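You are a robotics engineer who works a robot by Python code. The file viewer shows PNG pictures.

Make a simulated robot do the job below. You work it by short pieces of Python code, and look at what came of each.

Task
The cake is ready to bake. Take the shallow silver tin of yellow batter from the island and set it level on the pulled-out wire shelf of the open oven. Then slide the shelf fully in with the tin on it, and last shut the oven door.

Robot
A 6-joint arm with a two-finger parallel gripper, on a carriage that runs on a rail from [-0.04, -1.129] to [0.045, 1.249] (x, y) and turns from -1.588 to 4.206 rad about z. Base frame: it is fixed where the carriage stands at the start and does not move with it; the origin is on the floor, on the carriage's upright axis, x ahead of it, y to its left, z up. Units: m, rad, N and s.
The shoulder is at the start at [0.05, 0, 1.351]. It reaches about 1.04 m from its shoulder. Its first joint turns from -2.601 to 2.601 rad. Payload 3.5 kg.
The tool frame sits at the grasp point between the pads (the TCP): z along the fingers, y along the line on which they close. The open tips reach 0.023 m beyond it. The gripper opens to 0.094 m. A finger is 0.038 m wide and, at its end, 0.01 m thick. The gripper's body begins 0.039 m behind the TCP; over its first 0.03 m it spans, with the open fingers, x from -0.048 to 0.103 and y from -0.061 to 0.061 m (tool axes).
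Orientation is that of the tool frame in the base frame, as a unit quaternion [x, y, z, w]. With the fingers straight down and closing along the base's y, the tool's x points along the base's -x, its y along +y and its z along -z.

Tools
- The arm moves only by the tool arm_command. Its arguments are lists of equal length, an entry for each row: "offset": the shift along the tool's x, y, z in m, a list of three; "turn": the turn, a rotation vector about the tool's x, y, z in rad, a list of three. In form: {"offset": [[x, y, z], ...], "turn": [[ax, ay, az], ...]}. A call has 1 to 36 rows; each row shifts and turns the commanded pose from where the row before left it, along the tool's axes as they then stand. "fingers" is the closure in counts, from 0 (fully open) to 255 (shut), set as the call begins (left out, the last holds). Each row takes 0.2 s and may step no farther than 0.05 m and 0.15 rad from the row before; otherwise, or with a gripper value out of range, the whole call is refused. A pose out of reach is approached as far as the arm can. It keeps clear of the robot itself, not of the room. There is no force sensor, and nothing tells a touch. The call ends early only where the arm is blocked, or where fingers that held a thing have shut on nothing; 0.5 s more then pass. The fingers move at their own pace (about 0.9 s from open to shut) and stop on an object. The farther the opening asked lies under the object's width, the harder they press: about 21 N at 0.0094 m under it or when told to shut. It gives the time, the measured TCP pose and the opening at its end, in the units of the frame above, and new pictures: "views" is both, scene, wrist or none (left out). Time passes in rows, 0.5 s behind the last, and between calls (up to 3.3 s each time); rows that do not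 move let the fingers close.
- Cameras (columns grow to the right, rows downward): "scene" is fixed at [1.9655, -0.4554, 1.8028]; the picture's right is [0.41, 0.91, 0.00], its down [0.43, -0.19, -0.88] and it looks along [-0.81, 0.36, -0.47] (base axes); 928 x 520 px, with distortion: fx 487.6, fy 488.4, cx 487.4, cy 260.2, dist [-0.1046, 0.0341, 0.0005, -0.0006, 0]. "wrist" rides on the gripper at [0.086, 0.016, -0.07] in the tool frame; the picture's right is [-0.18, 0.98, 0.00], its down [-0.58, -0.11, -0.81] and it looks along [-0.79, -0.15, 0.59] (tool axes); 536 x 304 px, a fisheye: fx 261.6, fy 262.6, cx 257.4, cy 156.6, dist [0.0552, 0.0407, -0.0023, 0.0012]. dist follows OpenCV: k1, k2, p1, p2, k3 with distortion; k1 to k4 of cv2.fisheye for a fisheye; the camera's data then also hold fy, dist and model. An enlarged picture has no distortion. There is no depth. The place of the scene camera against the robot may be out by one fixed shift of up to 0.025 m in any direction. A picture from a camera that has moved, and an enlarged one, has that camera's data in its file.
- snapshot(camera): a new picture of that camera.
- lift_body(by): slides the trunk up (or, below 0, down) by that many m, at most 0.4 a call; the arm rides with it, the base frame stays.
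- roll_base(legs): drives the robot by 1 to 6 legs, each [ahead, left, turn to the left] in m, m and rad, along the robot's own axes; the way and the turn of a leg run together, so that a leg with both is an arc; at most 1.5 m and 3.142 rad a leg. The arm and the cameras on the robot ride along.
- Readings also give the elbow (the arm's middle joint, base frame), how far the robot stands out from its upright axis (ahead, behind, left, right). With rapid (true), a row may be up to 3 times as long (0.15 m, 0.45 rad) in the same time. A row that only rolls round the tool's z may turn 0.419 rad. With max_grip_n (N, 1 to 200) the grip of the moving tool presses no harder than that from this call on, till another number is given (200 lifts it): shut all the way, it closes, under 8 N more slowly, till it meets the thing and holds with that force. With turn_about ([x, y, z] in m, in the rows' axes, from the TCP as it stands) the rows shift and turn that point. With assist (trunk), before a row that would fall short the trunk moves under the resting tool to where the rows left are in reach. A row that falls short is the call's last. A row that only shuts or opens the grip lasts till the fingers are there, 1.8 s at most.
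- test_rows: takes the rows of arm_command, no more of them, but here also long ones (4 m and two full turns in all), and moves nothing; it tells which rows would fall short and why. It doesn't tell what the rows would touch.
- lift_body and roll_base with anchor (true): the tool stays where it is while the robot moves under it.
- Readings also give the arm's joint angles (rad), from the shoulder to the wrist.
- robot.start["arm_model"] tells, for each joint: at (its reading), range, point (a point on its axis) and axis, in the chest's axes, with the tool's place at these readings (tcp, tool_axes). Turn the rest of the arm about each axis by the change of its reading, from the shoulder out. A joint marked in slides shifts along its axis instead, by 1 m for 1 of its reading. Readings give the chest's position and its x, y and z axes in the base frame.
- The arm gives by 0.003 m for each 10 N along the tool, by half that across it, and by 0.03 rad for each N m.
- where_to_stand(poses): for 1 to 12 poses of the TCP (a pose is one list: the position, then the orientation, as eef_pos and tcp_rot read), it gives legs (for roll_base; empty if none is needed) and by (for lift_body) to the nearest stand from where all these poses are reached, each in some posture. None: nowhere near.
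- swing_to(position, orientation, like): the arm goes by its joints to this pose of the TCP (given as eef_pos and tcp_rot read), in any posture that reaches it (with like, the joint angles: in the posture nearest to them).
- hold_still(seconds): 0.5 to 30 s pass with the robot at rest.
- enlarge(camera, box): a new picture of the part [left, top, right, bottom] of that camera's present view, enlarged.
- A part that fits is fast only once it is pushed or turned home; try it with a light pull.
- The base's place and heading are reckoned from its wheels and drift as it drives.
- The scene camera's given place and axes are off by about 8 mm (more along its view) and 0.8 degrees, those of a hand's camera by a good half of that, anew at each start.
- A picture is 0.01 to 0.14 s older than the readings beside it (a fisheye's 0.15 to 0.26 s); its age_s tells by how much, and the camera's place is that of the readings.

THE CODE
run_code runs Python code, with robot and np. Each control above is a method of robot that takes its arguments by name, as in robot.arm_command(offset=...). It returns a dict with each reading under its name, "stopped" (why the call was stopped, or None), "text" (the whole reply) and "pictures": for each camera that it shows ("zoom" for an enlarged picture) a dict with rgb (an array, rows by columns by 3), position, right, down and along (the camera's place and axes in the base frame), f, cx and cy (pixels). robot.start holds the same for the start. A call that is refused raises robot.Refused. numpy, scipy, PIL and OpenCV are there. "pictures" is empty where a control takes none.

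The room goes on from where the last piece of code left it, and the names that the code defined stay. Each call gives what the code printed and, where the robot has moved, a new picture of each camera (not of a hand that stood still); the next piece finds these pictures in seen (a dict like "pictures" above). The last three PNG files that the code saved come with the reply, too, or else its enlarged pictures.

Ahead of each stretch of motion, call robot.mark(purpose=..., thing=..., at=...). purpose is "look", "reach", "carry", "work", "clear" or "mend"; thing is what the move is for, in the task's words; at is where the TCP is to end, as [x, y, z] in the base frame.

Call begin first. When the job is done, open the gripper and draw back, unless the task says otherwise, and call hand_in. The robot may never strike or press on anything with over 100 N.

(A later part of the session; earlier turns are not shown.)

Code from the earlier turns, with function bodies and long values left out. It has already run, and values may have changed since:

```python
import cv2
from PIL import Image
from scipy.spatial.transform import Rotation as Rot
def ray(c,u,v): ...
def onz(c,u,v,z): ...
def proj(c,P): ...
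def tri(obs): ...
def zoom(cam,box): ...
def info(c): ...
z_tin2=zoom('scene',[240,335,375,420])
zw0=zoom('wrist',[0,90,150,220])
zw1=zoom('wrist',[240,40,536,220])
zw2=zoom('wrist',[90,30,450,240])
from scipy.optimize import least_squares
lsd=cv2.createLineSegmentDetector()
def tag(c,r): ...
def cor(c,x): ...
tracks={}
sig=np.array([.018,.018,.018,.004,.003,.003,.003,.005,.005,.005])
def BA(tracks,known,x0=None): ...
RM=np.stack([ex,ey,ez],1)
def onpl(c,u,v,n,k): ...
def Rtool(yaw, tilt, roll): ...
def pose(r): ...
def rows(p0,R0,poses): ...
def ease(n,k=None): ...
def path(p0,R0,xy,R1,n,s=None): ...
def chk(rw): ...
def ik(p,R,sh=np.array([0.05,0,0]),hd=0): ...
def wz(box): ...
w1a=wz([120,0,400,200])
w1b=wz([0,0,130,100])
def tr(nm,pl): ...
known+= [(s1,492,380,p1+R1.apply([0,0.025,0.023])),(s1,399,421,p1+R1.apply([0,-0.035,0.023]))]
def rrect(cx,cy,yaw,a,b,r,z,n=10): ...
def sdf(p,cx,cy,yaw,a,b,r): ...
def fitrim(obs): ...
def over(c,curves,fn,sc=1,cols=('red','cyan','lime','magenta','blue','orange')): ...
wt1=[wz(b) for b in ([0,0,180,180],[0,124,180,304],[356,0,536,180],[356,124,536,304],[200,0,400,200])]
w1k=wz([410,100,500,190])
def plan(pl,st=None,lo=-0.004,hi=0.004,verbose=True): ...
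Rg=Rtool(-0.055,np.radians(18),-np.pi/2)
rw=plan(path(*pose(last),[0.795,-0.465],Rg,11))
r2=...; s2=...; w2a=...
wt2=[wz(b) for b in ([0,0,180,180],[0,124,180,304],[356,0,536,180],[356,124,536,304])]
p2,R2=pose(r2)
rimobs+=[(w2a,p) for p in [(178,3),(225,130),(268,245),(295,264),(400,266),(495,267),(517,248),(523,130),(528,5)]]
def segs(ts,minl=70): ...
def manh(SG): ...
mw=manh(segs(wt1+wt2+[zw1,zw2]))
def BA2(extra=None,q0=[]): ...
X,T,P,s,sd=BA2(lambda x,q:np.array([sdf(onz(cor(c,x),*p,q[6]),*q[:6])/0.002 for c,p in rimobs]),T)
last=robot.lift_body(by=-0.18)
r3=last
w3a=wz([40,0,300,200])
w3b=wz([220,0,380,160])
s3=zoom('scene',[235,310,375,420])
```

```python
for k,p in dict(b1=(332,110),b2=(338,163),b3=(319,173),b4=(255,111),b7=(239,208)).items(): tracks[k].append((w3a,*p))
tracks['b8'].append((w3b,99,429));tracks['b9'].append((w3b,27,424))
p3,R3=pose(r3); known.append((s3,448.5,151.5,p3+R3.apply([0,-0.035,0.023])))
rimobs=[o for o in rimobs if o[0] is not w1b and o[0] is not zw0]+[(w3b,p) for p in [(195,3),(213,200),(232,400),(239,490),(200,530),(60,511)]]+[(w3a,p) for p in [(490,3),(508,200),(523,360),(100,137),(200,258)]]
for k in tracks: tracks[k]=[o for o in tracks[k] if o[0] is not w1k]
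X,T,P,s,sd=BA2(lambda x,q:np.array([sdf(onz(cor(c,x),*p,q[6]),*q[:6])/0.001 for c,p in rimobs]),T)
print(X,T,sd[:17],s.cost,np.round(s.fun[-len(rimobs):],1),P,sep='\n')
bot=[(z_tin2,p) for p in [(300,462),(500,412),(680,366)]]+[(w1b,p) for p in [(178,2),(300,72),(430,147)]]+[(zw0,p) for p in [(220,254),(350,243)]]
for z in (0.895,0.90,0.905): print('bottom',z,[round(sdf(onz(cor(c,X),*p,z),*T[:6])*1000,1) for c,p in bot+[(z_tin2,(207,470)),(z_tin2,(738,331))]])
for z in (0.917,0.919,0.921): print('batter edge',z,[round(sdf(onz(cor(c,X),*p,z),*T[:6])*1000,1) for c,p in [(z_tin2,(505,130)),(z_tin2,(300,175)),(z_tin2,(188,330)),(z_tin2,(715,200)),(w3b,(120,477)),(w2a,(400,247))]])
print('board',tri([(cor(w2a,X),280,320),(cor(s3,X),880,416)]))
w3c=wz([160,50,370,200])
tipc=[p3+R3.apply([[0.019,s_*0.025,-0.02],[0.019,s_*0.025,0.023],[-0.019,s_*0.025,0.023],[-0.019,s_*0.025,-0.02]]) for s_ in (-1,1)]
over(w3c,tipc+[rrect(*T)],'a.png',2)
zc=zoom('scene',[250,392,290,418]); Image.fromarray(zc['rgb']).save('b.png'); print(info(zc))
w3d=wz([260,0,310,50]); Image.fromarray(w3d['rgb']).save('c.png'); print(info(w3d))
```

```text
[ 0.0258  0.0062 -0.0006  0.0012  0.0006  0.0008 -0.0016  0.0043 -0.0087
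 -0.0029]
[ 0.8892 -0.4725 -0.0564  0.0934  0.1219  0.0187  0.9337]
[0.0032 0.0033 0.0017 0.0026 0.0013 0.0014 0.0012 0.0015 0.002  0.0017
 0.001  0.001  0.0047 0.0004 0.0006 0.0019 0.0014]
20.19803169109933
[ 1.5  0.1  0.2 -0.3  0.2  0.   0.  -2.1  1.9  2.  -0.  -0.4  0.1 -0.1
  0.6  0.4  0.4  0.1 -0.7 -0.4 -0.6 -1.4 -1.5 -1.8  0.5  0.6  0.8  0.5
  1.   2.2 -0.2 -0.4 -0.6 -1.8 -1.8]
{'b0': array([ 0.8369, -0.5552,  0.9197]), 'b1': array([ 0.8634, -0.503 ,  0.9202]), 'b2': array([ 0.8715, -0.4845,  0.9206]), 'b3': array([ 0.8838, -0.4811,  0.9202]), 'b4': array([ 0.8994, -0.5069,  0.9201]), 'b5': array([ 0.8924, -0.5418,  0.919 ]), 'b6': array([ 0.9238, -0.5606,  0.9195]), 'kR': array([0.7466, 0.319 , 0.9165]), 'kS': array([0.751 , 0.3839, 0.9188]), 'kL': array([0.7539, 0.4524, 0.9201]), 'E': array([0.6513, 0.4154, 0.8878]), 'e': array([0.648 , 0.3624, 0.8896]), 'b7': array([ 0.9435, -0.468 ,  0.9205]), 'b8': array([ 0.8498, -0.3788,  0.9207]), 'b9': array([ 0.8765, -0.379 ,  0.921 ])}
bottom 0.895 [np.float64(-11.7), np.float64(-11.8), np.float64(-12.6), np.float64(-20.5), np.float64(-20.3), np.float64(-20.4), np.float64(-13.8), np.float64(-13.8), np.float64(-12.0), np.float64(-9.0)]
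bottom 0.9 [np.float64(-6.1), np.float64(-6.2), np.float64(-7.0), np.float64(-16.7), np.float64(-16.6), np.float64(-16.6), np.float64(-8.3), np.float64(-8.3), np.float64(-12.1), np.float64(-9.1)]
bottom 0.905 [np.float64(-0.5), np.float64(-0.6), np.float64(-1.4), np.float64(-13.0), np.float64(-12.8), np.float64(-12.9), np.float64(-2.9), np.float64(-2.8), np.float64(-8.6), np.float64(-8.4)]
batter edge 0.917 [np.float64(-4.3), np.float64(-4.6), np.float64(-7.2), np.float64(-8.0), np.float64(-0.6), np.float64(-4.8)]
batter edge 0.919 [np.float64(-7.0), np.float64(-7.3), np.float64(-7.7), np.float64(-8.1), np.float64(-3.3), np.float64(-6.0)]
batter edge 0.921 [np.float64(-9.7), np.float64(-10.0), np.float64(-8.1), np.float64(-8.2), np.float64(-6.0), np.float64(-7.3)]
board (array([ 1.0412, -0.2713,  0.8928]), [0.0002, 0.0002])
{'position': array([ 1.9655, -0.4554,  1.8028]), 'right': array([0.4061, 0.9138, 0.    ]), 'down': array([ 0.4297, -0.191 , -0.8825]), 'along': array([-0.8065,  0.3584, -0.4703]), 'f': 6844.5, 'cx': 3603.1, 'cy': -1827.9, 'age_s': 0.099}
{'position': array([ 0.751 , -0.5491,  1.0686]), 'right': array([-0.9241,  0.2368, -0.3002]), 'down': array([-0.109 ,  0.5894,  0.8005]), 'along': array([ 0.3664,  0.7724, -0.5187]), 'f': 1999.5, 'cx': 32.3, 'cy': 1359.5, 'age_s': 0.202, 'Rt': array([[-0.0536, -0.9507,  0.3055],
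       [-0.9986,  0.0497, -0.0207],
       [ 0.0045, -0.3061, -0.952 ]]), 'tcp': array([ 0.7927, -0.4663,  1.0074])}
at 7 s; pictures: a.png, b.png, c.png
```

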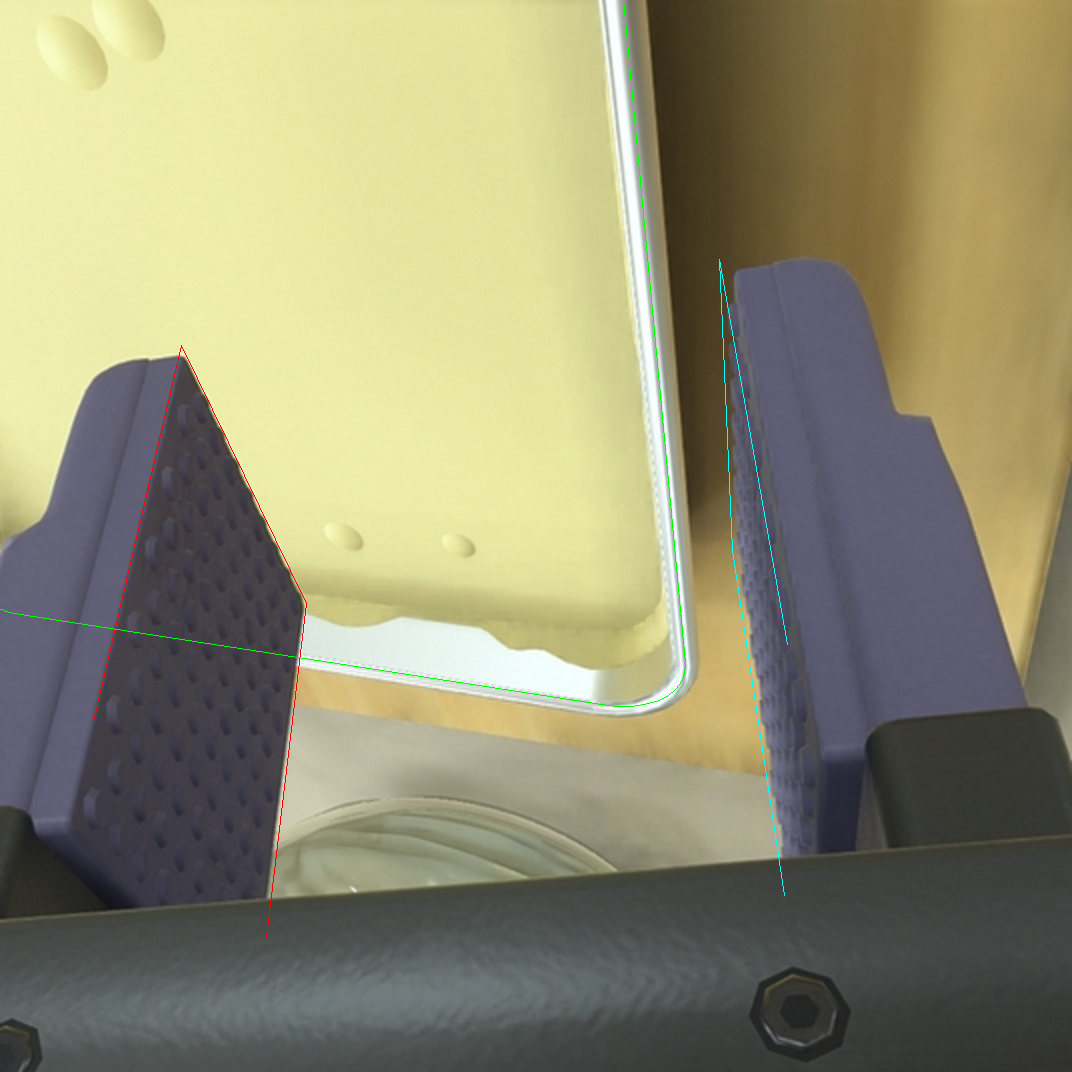

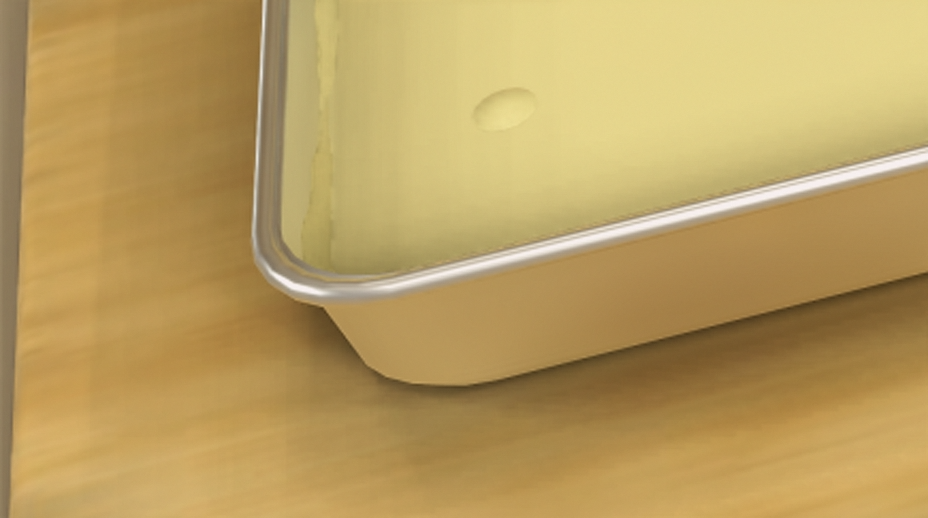

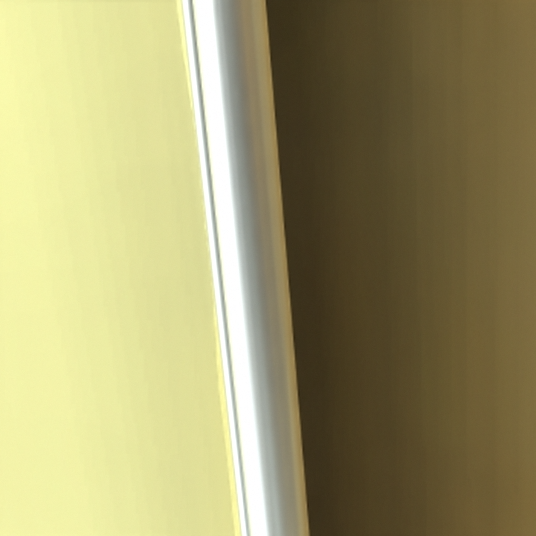

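```python
robot.mark(purpose='reach',thing='silver tin of batter',at=[0.793,-0.466,0.9395])
last=robot.lift_body(by=-0.0677); print(last['text']); r4=last
p4,R4=pose(r4)
w4a=wz([160,30,370,220]); w4b=wz([0,40,200,220])
s4=zoom('scene',[240,320,375,420])
def pads(p,R,g): return [p+R.apply([[0.019,s_*g/2,-0.02],[0.019,s_*g/2,0.023],[-0.019,s_*g/2,0.023],[-0.019,s_*g/2,-0.02]]) for s_ in (-1,1)]
def dens(c,k=8): return np.concatenate([np.linspace(a,b,k,endpoint=False) for a,b in zip(c[:-1],c[1:])]+[c[-1:]])
over(w4a,pads(p4,R4,0.05)+[rrect(*T)],'a.png',2)
over(w4b,pads(p4,R4,0.05)+[rrect(*T)],'b.png',1)
over(s4,pads(p4,R4,0.07)+[rrect(*T)],'c.png',1)
```

```text
time_s: 8.4
eef_pos: [0.7931, -0.4649, 0.9405]
tcp_rot: [-0.68, 0.717, -0.114, 0.105]
finger_gap: 0.05
joint angles: [0.59, 0.0, 0.225, 0.204, 0.161, -1.302, -2.128]
elbow: [0.656, -0.4053, 1.103]
trunk travel left (down, up): [-0.629, 0.341]
robot x, y, heading: [-0.0018, -0.002, 0.002]
stands out: [0.834, 0.287, 1.464, 1.343]
chest position: [-0.0004, 0.0006, 1.1034]
chest axes: [[1.0, 0.0, 0.0], [0.0, 1.0, 0.0], [0.0, 0.0, 1.0]]
at 9 s; pictures: scene, wrist, a.png, b.png, c.png
```

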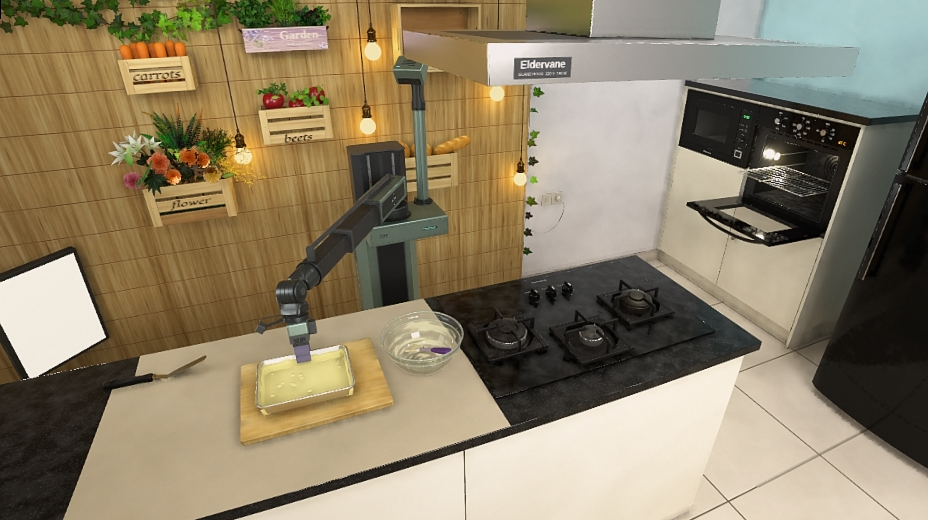

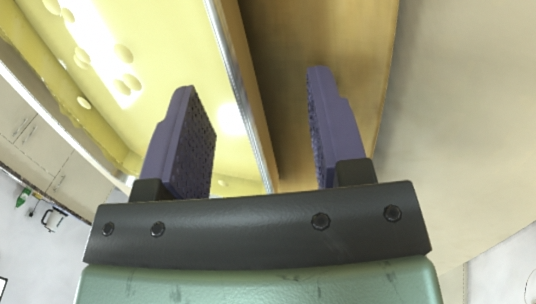

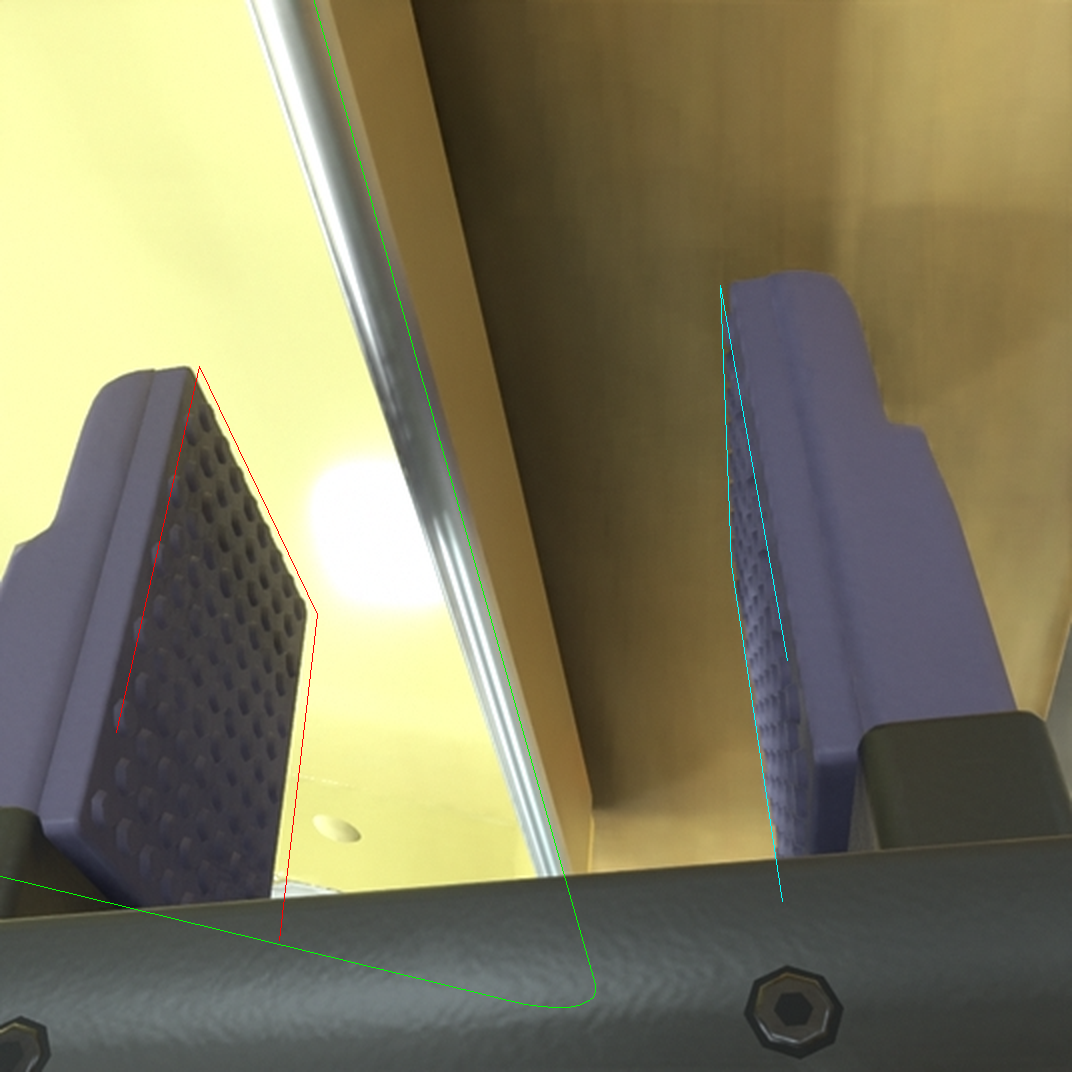

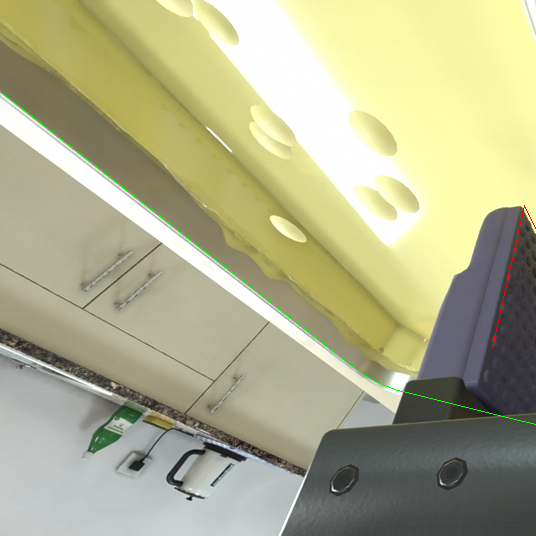

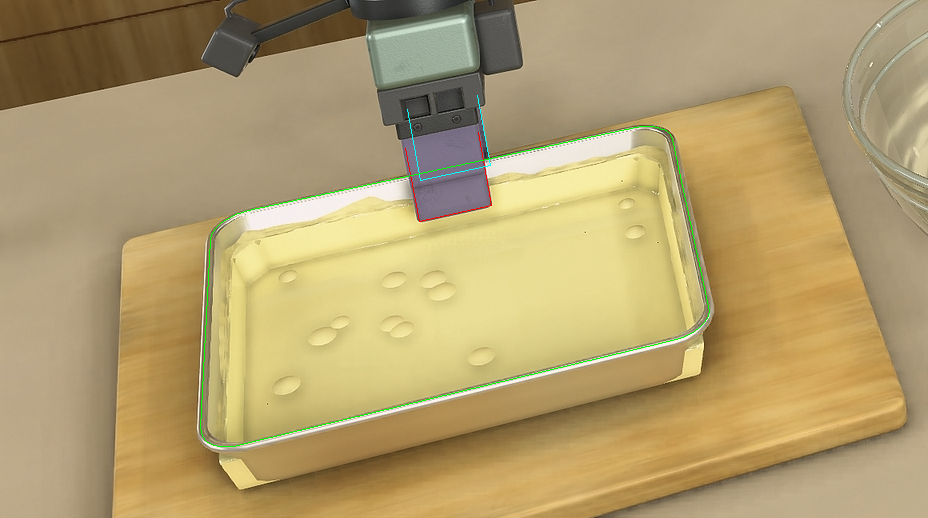

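```python
robot.mark(purpose='reach',thing='silver tin of batter',at=[0.793,-0.465,0.94])
last=robot.arm_command(offset=[[0,0,0]],turn=[[0,0,0]],fingers=255); print(last['text']); r5=last
p5,R5=pose(r5)
w5a=wz([160,30,370,220]); w5b=wz([0,40,200,220])
s5=zoom('scene',[240,320,375,420])
g=last['finger_gap']
over(w5a,pads(p5,R5,g)+[rrect(*T)],'a.png',2)
over(w5b,pads(p5,R5,g)+[rrect(*T)],'b.png',1)
over(s5,pads(p5,R5,g+0.02)+[rrect(*T)],'c.png',1)
```

```text
time_s: 9.7
eef_pos: [0.7932, -0.4644, 0.9409]
tcp_rot: [-0.679, 0.718, -0.112, 0.104]
finger_gap: 0.0049
joint angles: [0.588, 0.0, 0.227, 0.204, 0.157, -1.307, -2.126]
elbow: [0.6596, -0.4073, 1.1067]
joints allow a turn about the tool's z of: [5.061, -0.873]
trunk travel left (down, up): [-0.629, 0.341]
robot x, y, heading: [-0.0018, -0.002, 0.002]
stands out: [0.828, 0.287, 1.464, 1.343]
chest position: [-0.0008, 0.001, 1.1036]
chest axes: [[1.0, 0.0001, 0.0005], [-0.0001, 1.0, -0.0004], [-0.0005, 0.0004, 1.0]]
at 10 s; pictures: scene, wrist, a.png, b.png, c.png
```

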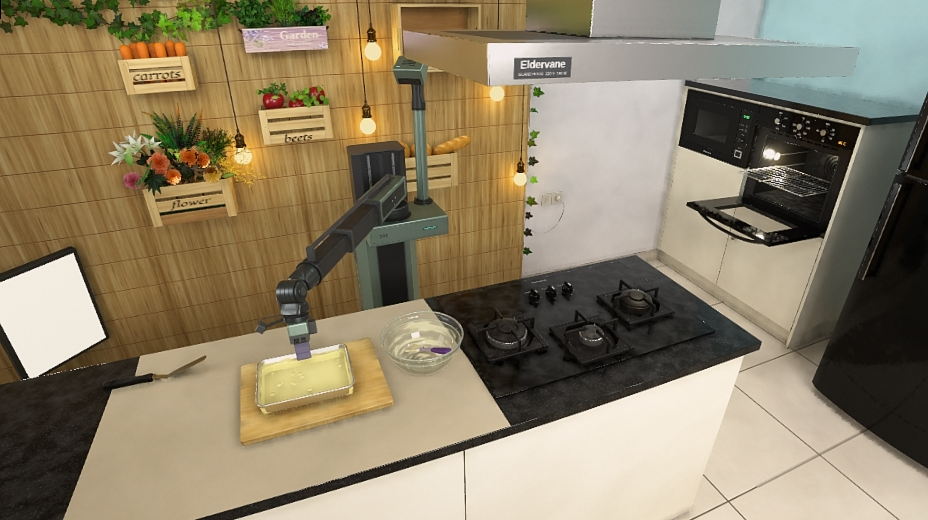

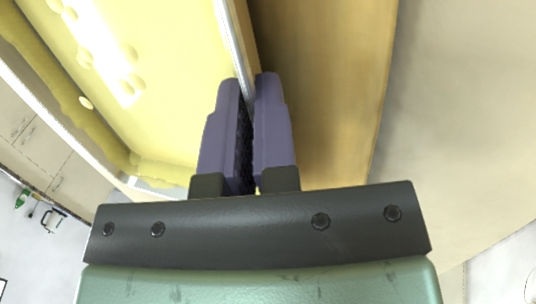

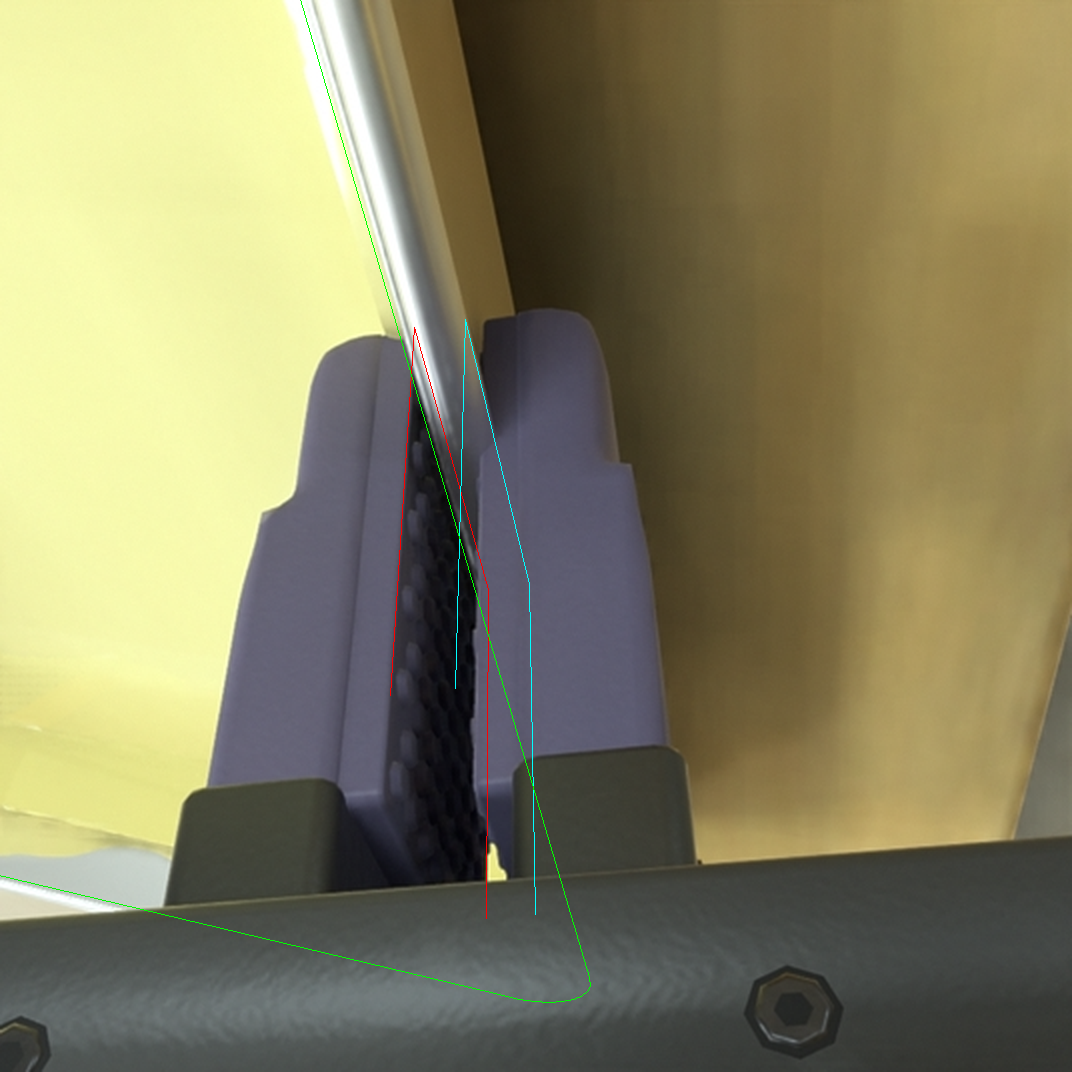

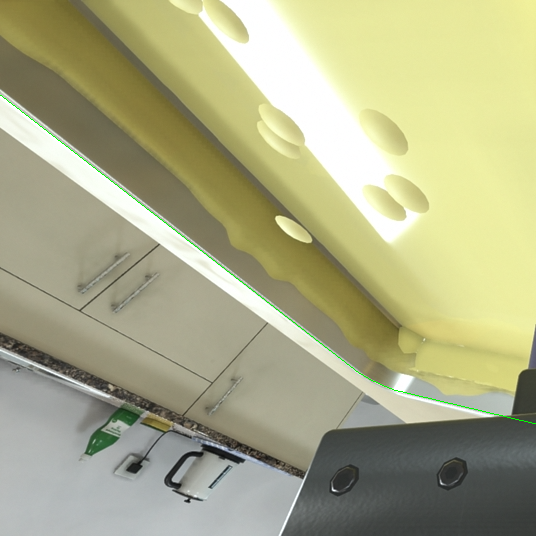

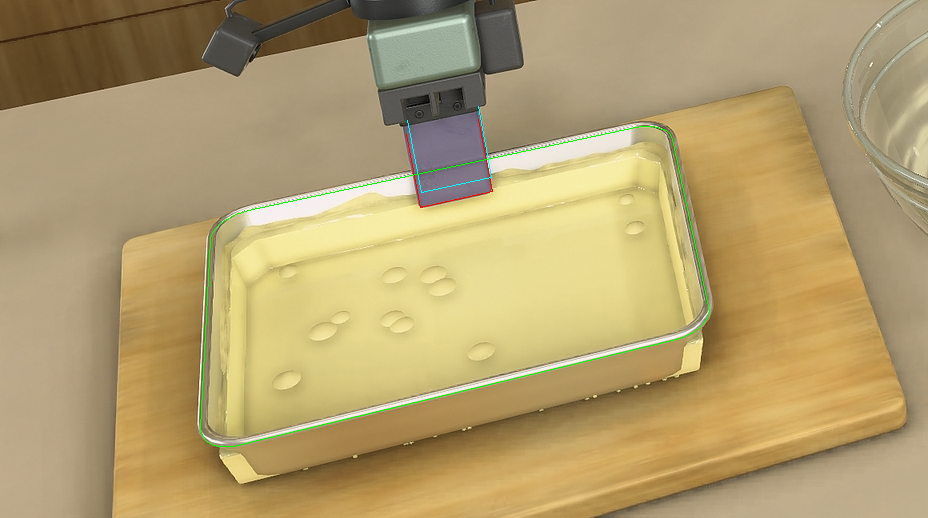

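```python
robot.mark(purpose='carry',thing='silver tin of batter',at=[0.793,-0.465,1.08])
last=robot.lift_body(by=0.02); print(last['text']); r6=last
p6,R6=pose(r6)
w6a=wz([160,30,370,220]); w6b=wz([0,40,200,220])
s6=zoom('scene',[240,320,375,420])
g=last['finger_gap']
rim6=rrect(*T)+(p6-p5)
over(w6a,pads(p6,R6,g)+[rim6],'a.png',2)
over(w6b,pads(p6,R6,g)+[rim6],'b.png',1)
over(s6,pads(p6,R6,g+0.02)+[rim6],'c.png',1)
```

```text
time_s: 10.8
eef_pos: [0.7927, -0.4645, 0.9623]
tcp_rot: [-0.679, 0.719, -0.109, 0.101]
finger_gap: 0.0067
joint angles: [0.588, 0.0, 0.227, 0.204, 0.152, -1.312, -2.124]
elbow: [0.6557, -0.4083, 1.1263]
trunk travel left (down, up): [-0.649, 0.321]
robot x, y, heading: [-0.0018, -0.002, 0.002]
stands out: [0.829, 0.287, 1.464, 1.343]
chest position: [0.0005, -0.0, 1.1251]
chest axes: [[1.0, -0.0001, -0.0005], [0.0001, 1.0, 0.0003], [0.0005, -0.0003, 1.0]]
at 11 s; pictures: scene, wrist, a.png, b.png, c.png
```

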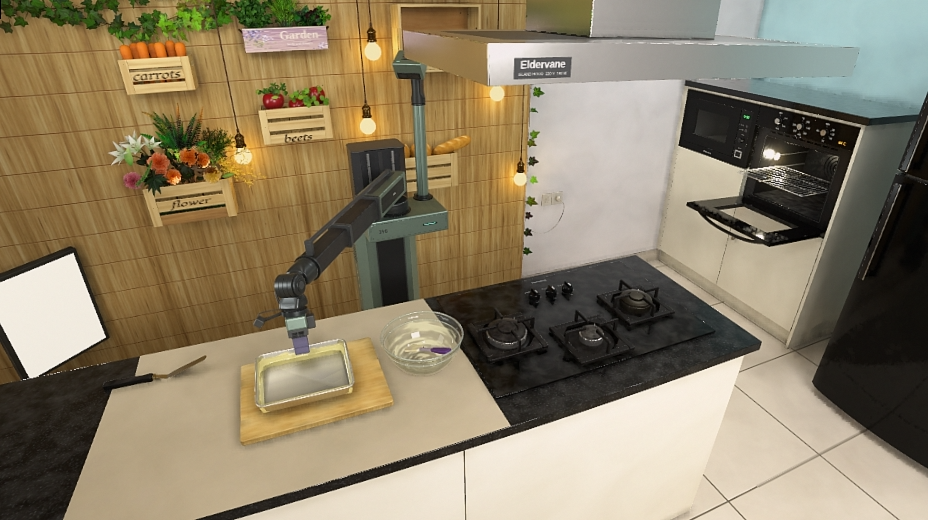

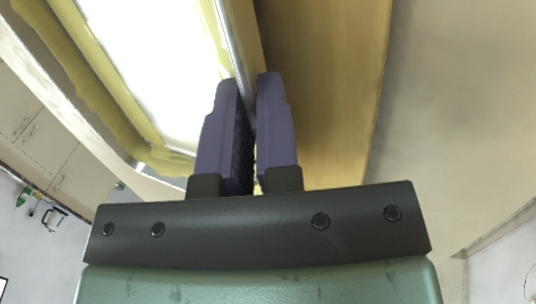

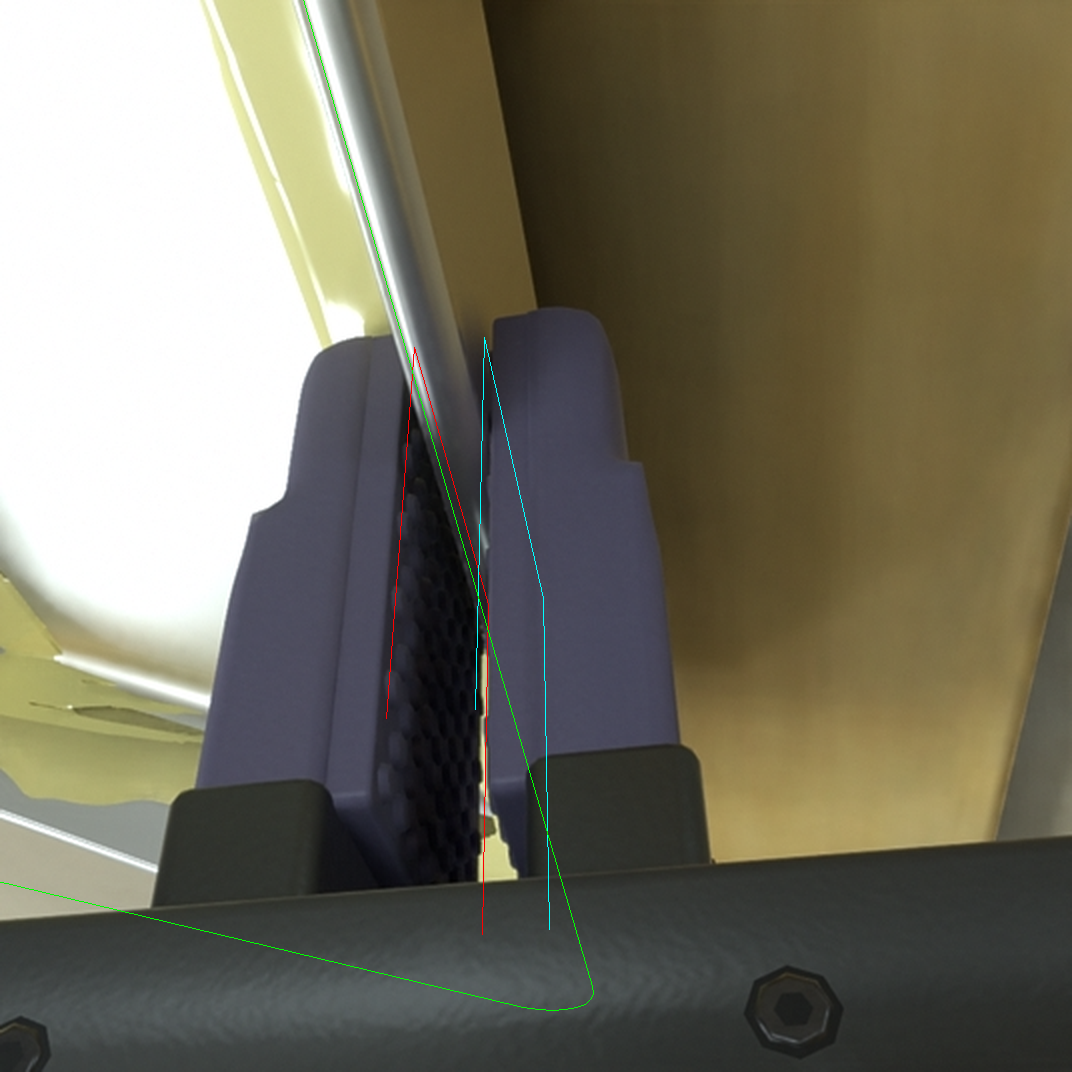

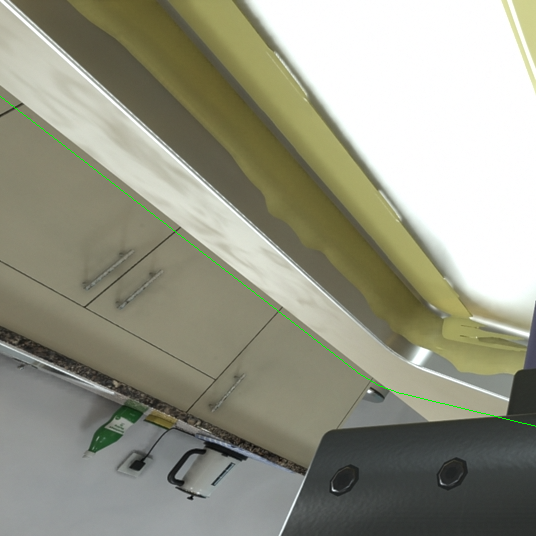

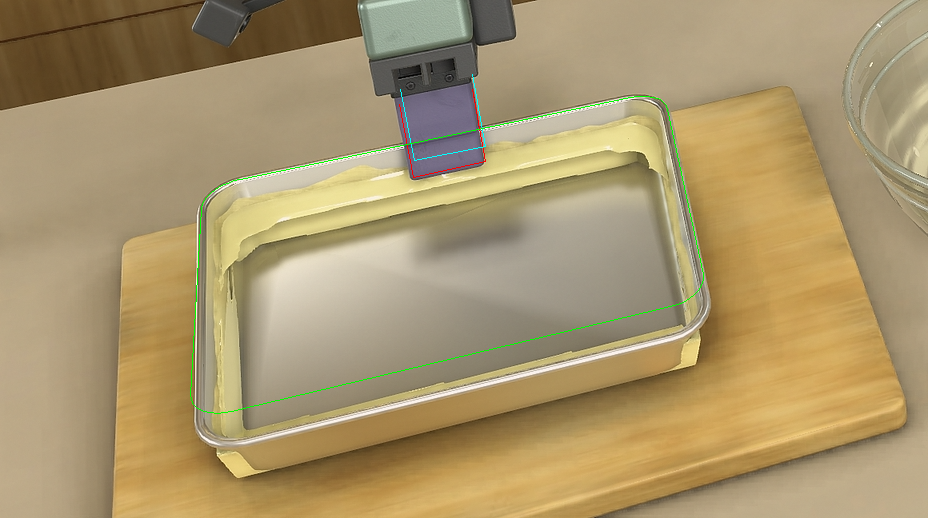

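```python
za=zoom('scene',[248,388,292,420]); Image.fromarray(za['rgb']).save('a.png')
zb=zoom('scene',[322,365,366,402]); Image.fromarray(zb['rgb']).save('b.png')
zc=zoom('scene',[200,300,440,460]); Image.fromarray(zc['rgb']).save('c.png')
for r in (r2,r3,r4,r5,r6):
    z=pose(r)[1].apply([0,0,1]); print(np.degrees(np.arccos(-z[2])), r['eef_pos'][2]-r['chest position'][2])
for c in (w2a,w3a,w4a,w5a,w6a): print(c['position'],c['right'],c['along'])
```

```text
17.839732083621023 -0.1650999999999998
17.827513275175594 -0.16459999999999986
17.827513275175594 -0.16289999999999993
17.583729262374437 -0.16269999999999996
17.090898873549865 -0.16279999999999994
[ 0.7525 -0.5497  1.25  ] [-0.9249  0.2346 -0.2992] [ 0.3642  0.7726 -0.5201]
[ 0.751  -0.5491  1.0686] [-0.9241  0.2368 -0.3002] [ 0.3664  0.7724 -0.5187]
[ 0.7517 -0.5493  1.0021] [-0.924   0.2349 -0.3017] [ 0.3658  0.7724 -0.5193]
[ 0.7508 -0.5485  1.0028] [-0.9252  0.2361 -0.2972] [ 0.3642  0.7723 -0.5204]
[ 0.7509 -0.5502  1.0235] [-0.9254  0.2355 -0.2968] [ 0.3636  0.7723 -0.521 ]
at 11 s; pictures: a.png, b.png, c.png
```

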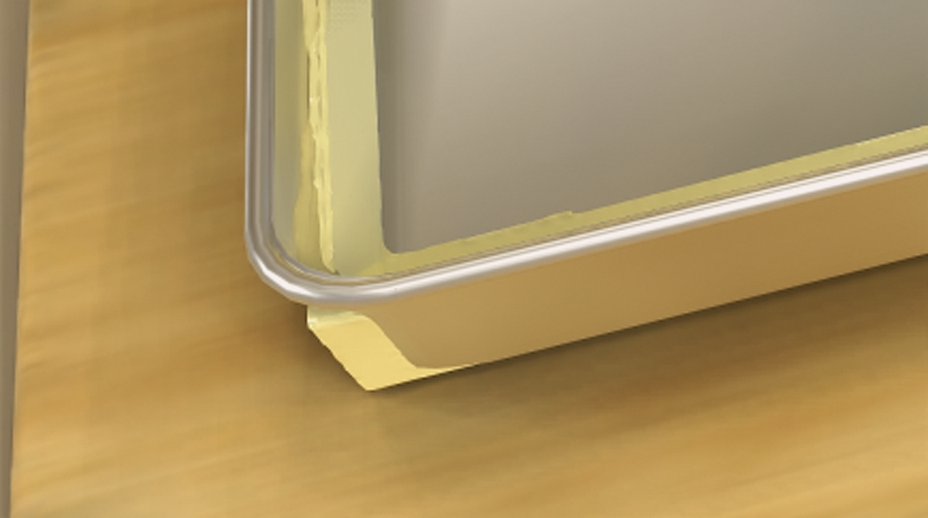

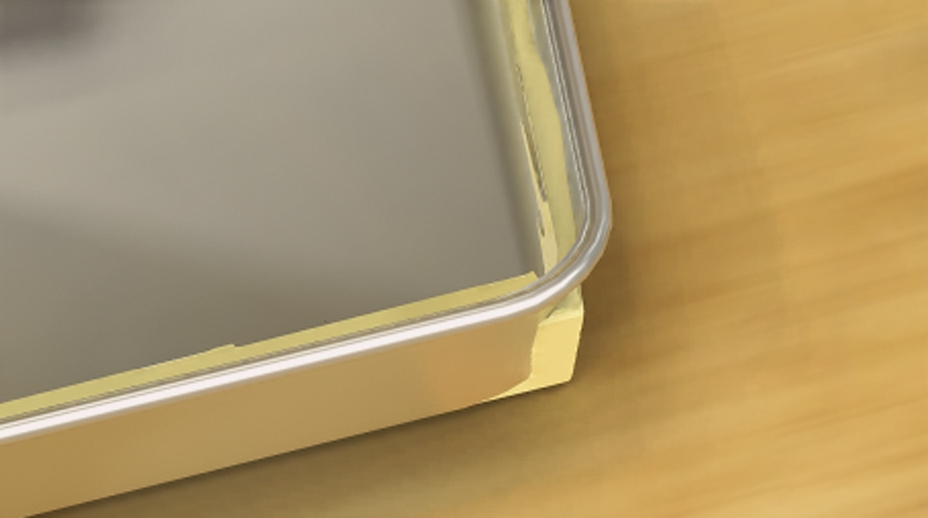

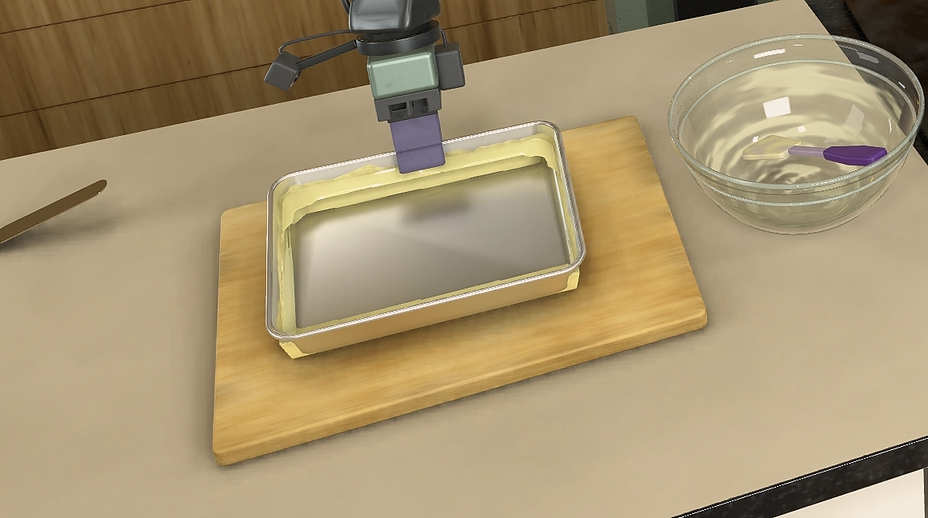

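```python
def gray(c): return cv2.cvtColor(c['rgb'],cv2.COLOR_RGB2GRAY)
def match(a,b,p,h=14,sr=25,guess=(0,0)):
    A=gray(a).astype(np.float32);B=gray(b).astype(np.float32);x,y=p
    t=A[y-h:y+h+1,x-h:x+h+1]; x0=max(0,x+guess[0]-h-sr);y0=max(0,y+guess[1]-h-sr)
    m=cv2.matchTemplate(B[y0:y+guess[1]+h+sr+1,x0:x+guess[0]+h+sr+1],t,cv2.TM_CCOEFF_NORMED)
    j,i=np.unravel_index(m.argmax(),m.shape); i=min(max(i,1),m.shape[1]-2); j=min(max(j,1),m.shape[0]-2)
    dx=(m[j,i-1]-m[j,i+1])/(2*(m[j,i-1]-2*m[j,i]+m[j,i+1]));dy=(m[j-1,i]-m[j+1,i])/(2*(m[j-1,i]-2*m[j,i]+m[j+1,i]))
    return np.array([x0+i+dx+h-x,y0+j+dy+h-y,m[j,i]])
print(w4b['f'],w4b['cx'],w4b['cy'],w6b['f'],w6b['cx'],w6b['cy'])
for p in [(131,463),(110,430),(215,470),(225,392),(107,272),(211,380)]: print(p,match(w4b,w5b,p),match(w4b,w6b,p))
print('socket',tri([(cor(wt2[1],X),211,192),(cor(w4b,X),131,463)]),tri([(cor(wt2[1],X),292,105),(cor(w4b,X),211,380)]))
print(s4['f'])
for p in [(420,55),(230,50),(500,45),(430,100)]: print(p,match(s4,s5,p,h=20),match(s4,s6,(p[0],p[1]+12),h=20,guess=(-6,-28)))
def tinpts(q,loc): # q: near rim middle xyz, yaw, pitch(far side down +), roll
    return (Rot.from_euler('ZYX',q[3:6])).apply(loc)+q[:3]
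rimloc=rrect(T[3],0,0,T[3],T[4],T[5],0)
def curvedist(uv,p):
    a,b=uv[:-1],uv[1:];d=b-a;t=np.clip(((p-a)*d).sum(1)/np.maximum((d*d).sum(1),1e-9),0,1);e=p-(a+d*t[:,None]);i=np.argmin((e*e).sum(1))
    return np.sign(d[i,0]*e[i,1]-d[i,1]*e[i,0])*np.hypot(*e[i])
def fittin(obs,q0):
    def f(q):
        Pw=tinpts(q,dens(rimloc,4)); out=[]
        for c,p in obs:
            cc=cor(c,X); m=(Pw-cc['position'])@cc['along']>0.02; out.append(curvedist(proj(cc,Pw[m]),np.array(p,float)))
        return out
    s=least_squares(f,q0,x_scale=0.01); print(s.x[:3],np.degrees(s.x[3:]),np.round(s.fun,1)); return s.x
q6=fittin([(s6,p) for p in [(300,162),(560,107),(690,190),(705,290),(600,353),(300,430),(199,400),(202,240)]]+[(w6b,p) for p in [(100,92),(300,269),(450,383)]]+[(w6a,(172,5)),(w6a,(212,150))],np.array([0.795,-0.467,0.955,-0.056,0.1,0]))
print('far bottom edge',tinpts(q6,np.array([[0.175,0,-0.038]])))
zd=zoom('scene',[250,270,340,350]); Image.fromarray(zd['rgb']).save('a.png')
Image.fromarray(s4['rgb']).resize((1856,1036),Image.LANCZOS).save('b.png')
```

```text
461.4 638.7 336.9 461.4 638.7 336.9
(131, 463) [-2.1019  2.242   0.9879] [ 0.5559 -0.4155  0.9825]
(110, 430) [-2.4463  2.2133  0.9618] [ 0.8251 -0.4876  0.9564]
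(215, 470) [-1.7656  2.1729  0.9811] [ 1.1575 -0.8427  0.9872]
(225, 392) [-2.2027  1.8149  0.868 ] [ 0.964  -1.0754  0.9309]
(107, 272) [-3.1751  1.863   0.9517] [0.0454 0.0348 0.9742]
(211, 380) [-2.1541  1.8104  0.9538] [ 1.1102 -1.1678  0.9421]
socket (array([3.3744, 0.7866, 1.0862]), [0.0077, 0.0077]) (array([2.8185, 0.5105, 0.7382]), [0.0039, 0.0039])
2406.2
(420, 55) [0.9351 0.1007 0.9632] [ -7.6734 -29.9555   0.991 ]
(230, 50) [ 0.8736 -0.7313  0.9404] [-1.4071 -6.0381  0.7244]
(500, 45) [0.9905 0.0221 0.9863] [ -6.9184 -29.1527   0.9797]
(430, 100) [ 0.5815 -0.0913  0.6125] [ -7.9592 -29.8255   0.3106]
[ 0.7933 -0.4663  0.9553] [-3.4196  6.1981  0.5734] [ 2.7  1.8  4.3 -0.9  3.2  6.   1.6  1.9  4.1 -1.5  1.9 -0.1  2.1]
far bottom edge [[ 0.9629 -0.4761  0.8986]]
at 11 s; pictures: a.png, b.png
```

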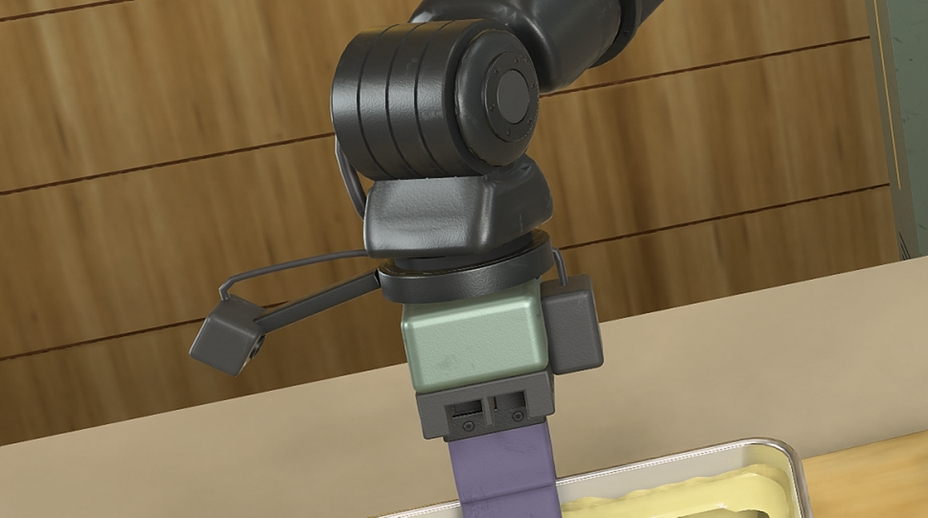

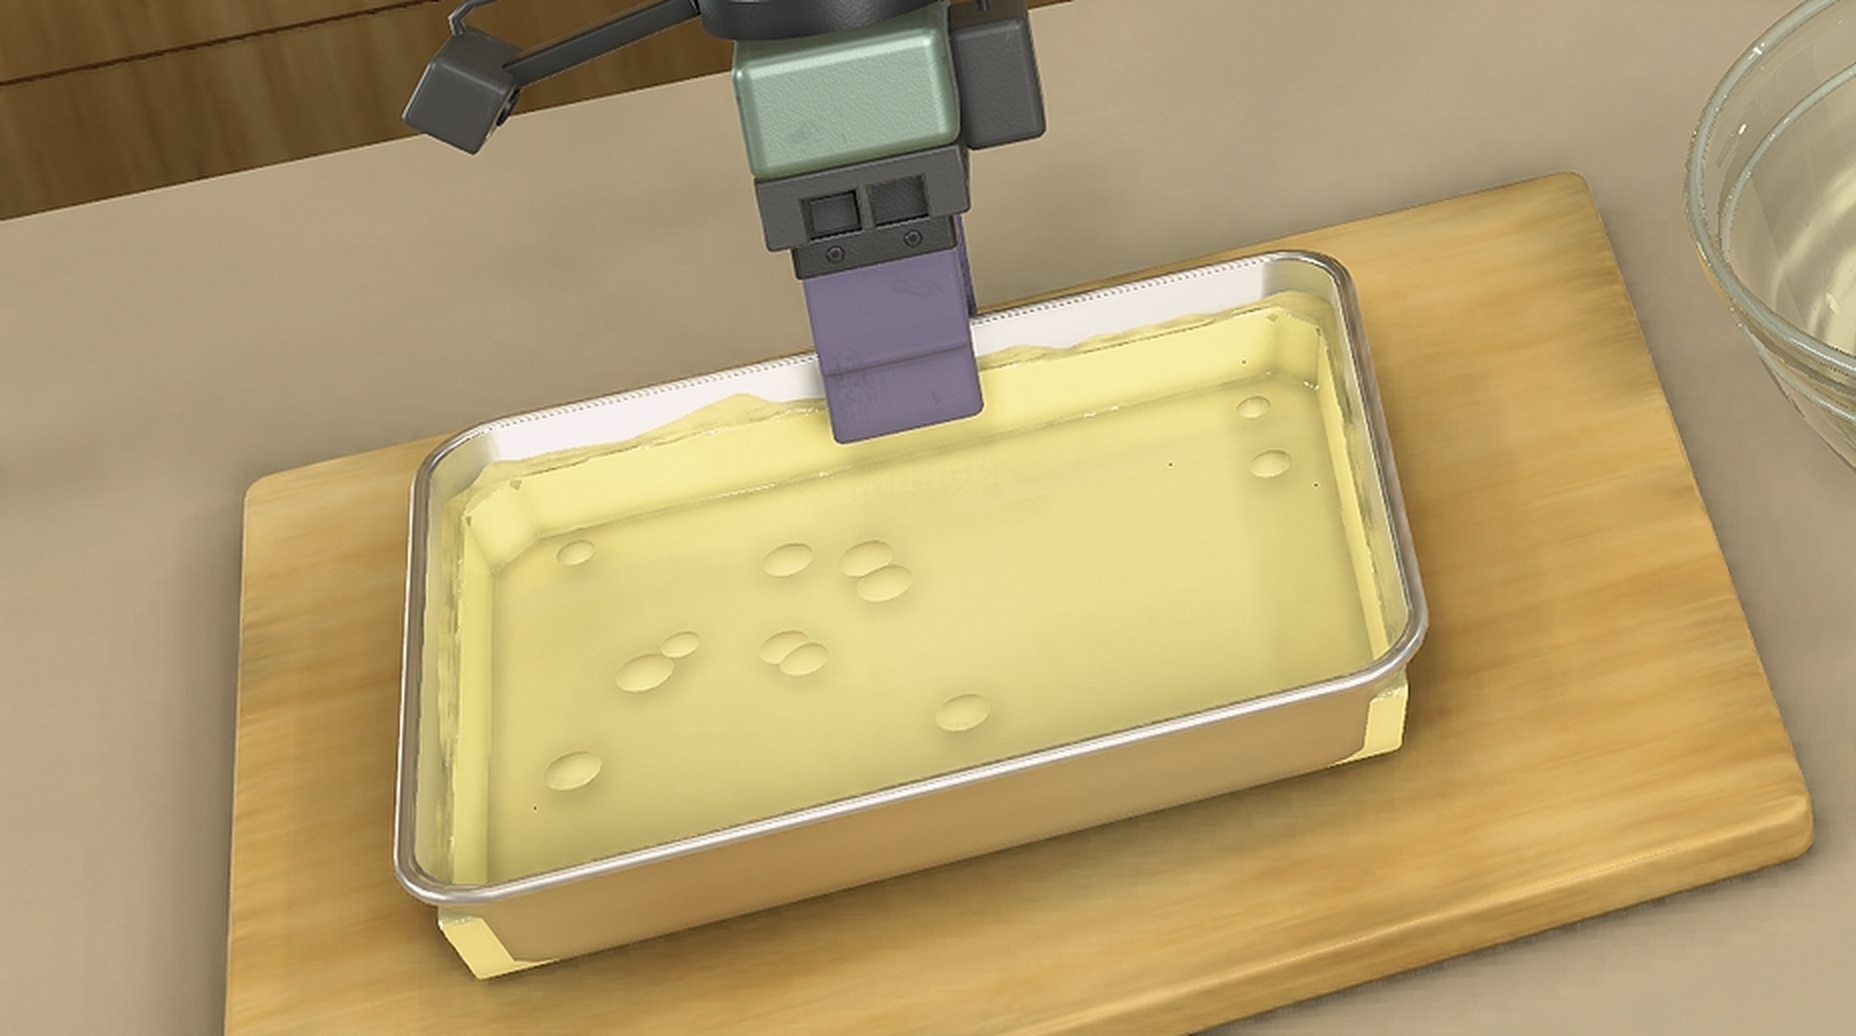

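```python
zb1=zoom('scene',[228,425,272,455]); zb2=zoom('scene',[372,390,412,416]); zb3=zoom('scene',[228,355,268,381]); zb4=zoom('scene',[350,328,390,354])
im=np.vstack([np.hstack([zb3['rgb'],zb4['rgb']]),np.hstack([zb1['rgb'],zb2['rgb']])]); Image.fromarray(im).save('a.png')
w6c=wz([330,0,530,200]); Image.fromarray(np.hstack([w6c['rgb'],w1a['rgb'],wt2[2]['rgb']])).save('b.png')
zarm=zoom('scene',[255,165,455,345]); Image.fromarray(zarm['rgb']).resize((1856,1036),Image.LANCZOS).save('c.png'); print(zarm['f'],zd['f'])
```

```text
1371.0 3076.6
at 11 s; pictures: a.png, b.png, c.png
```

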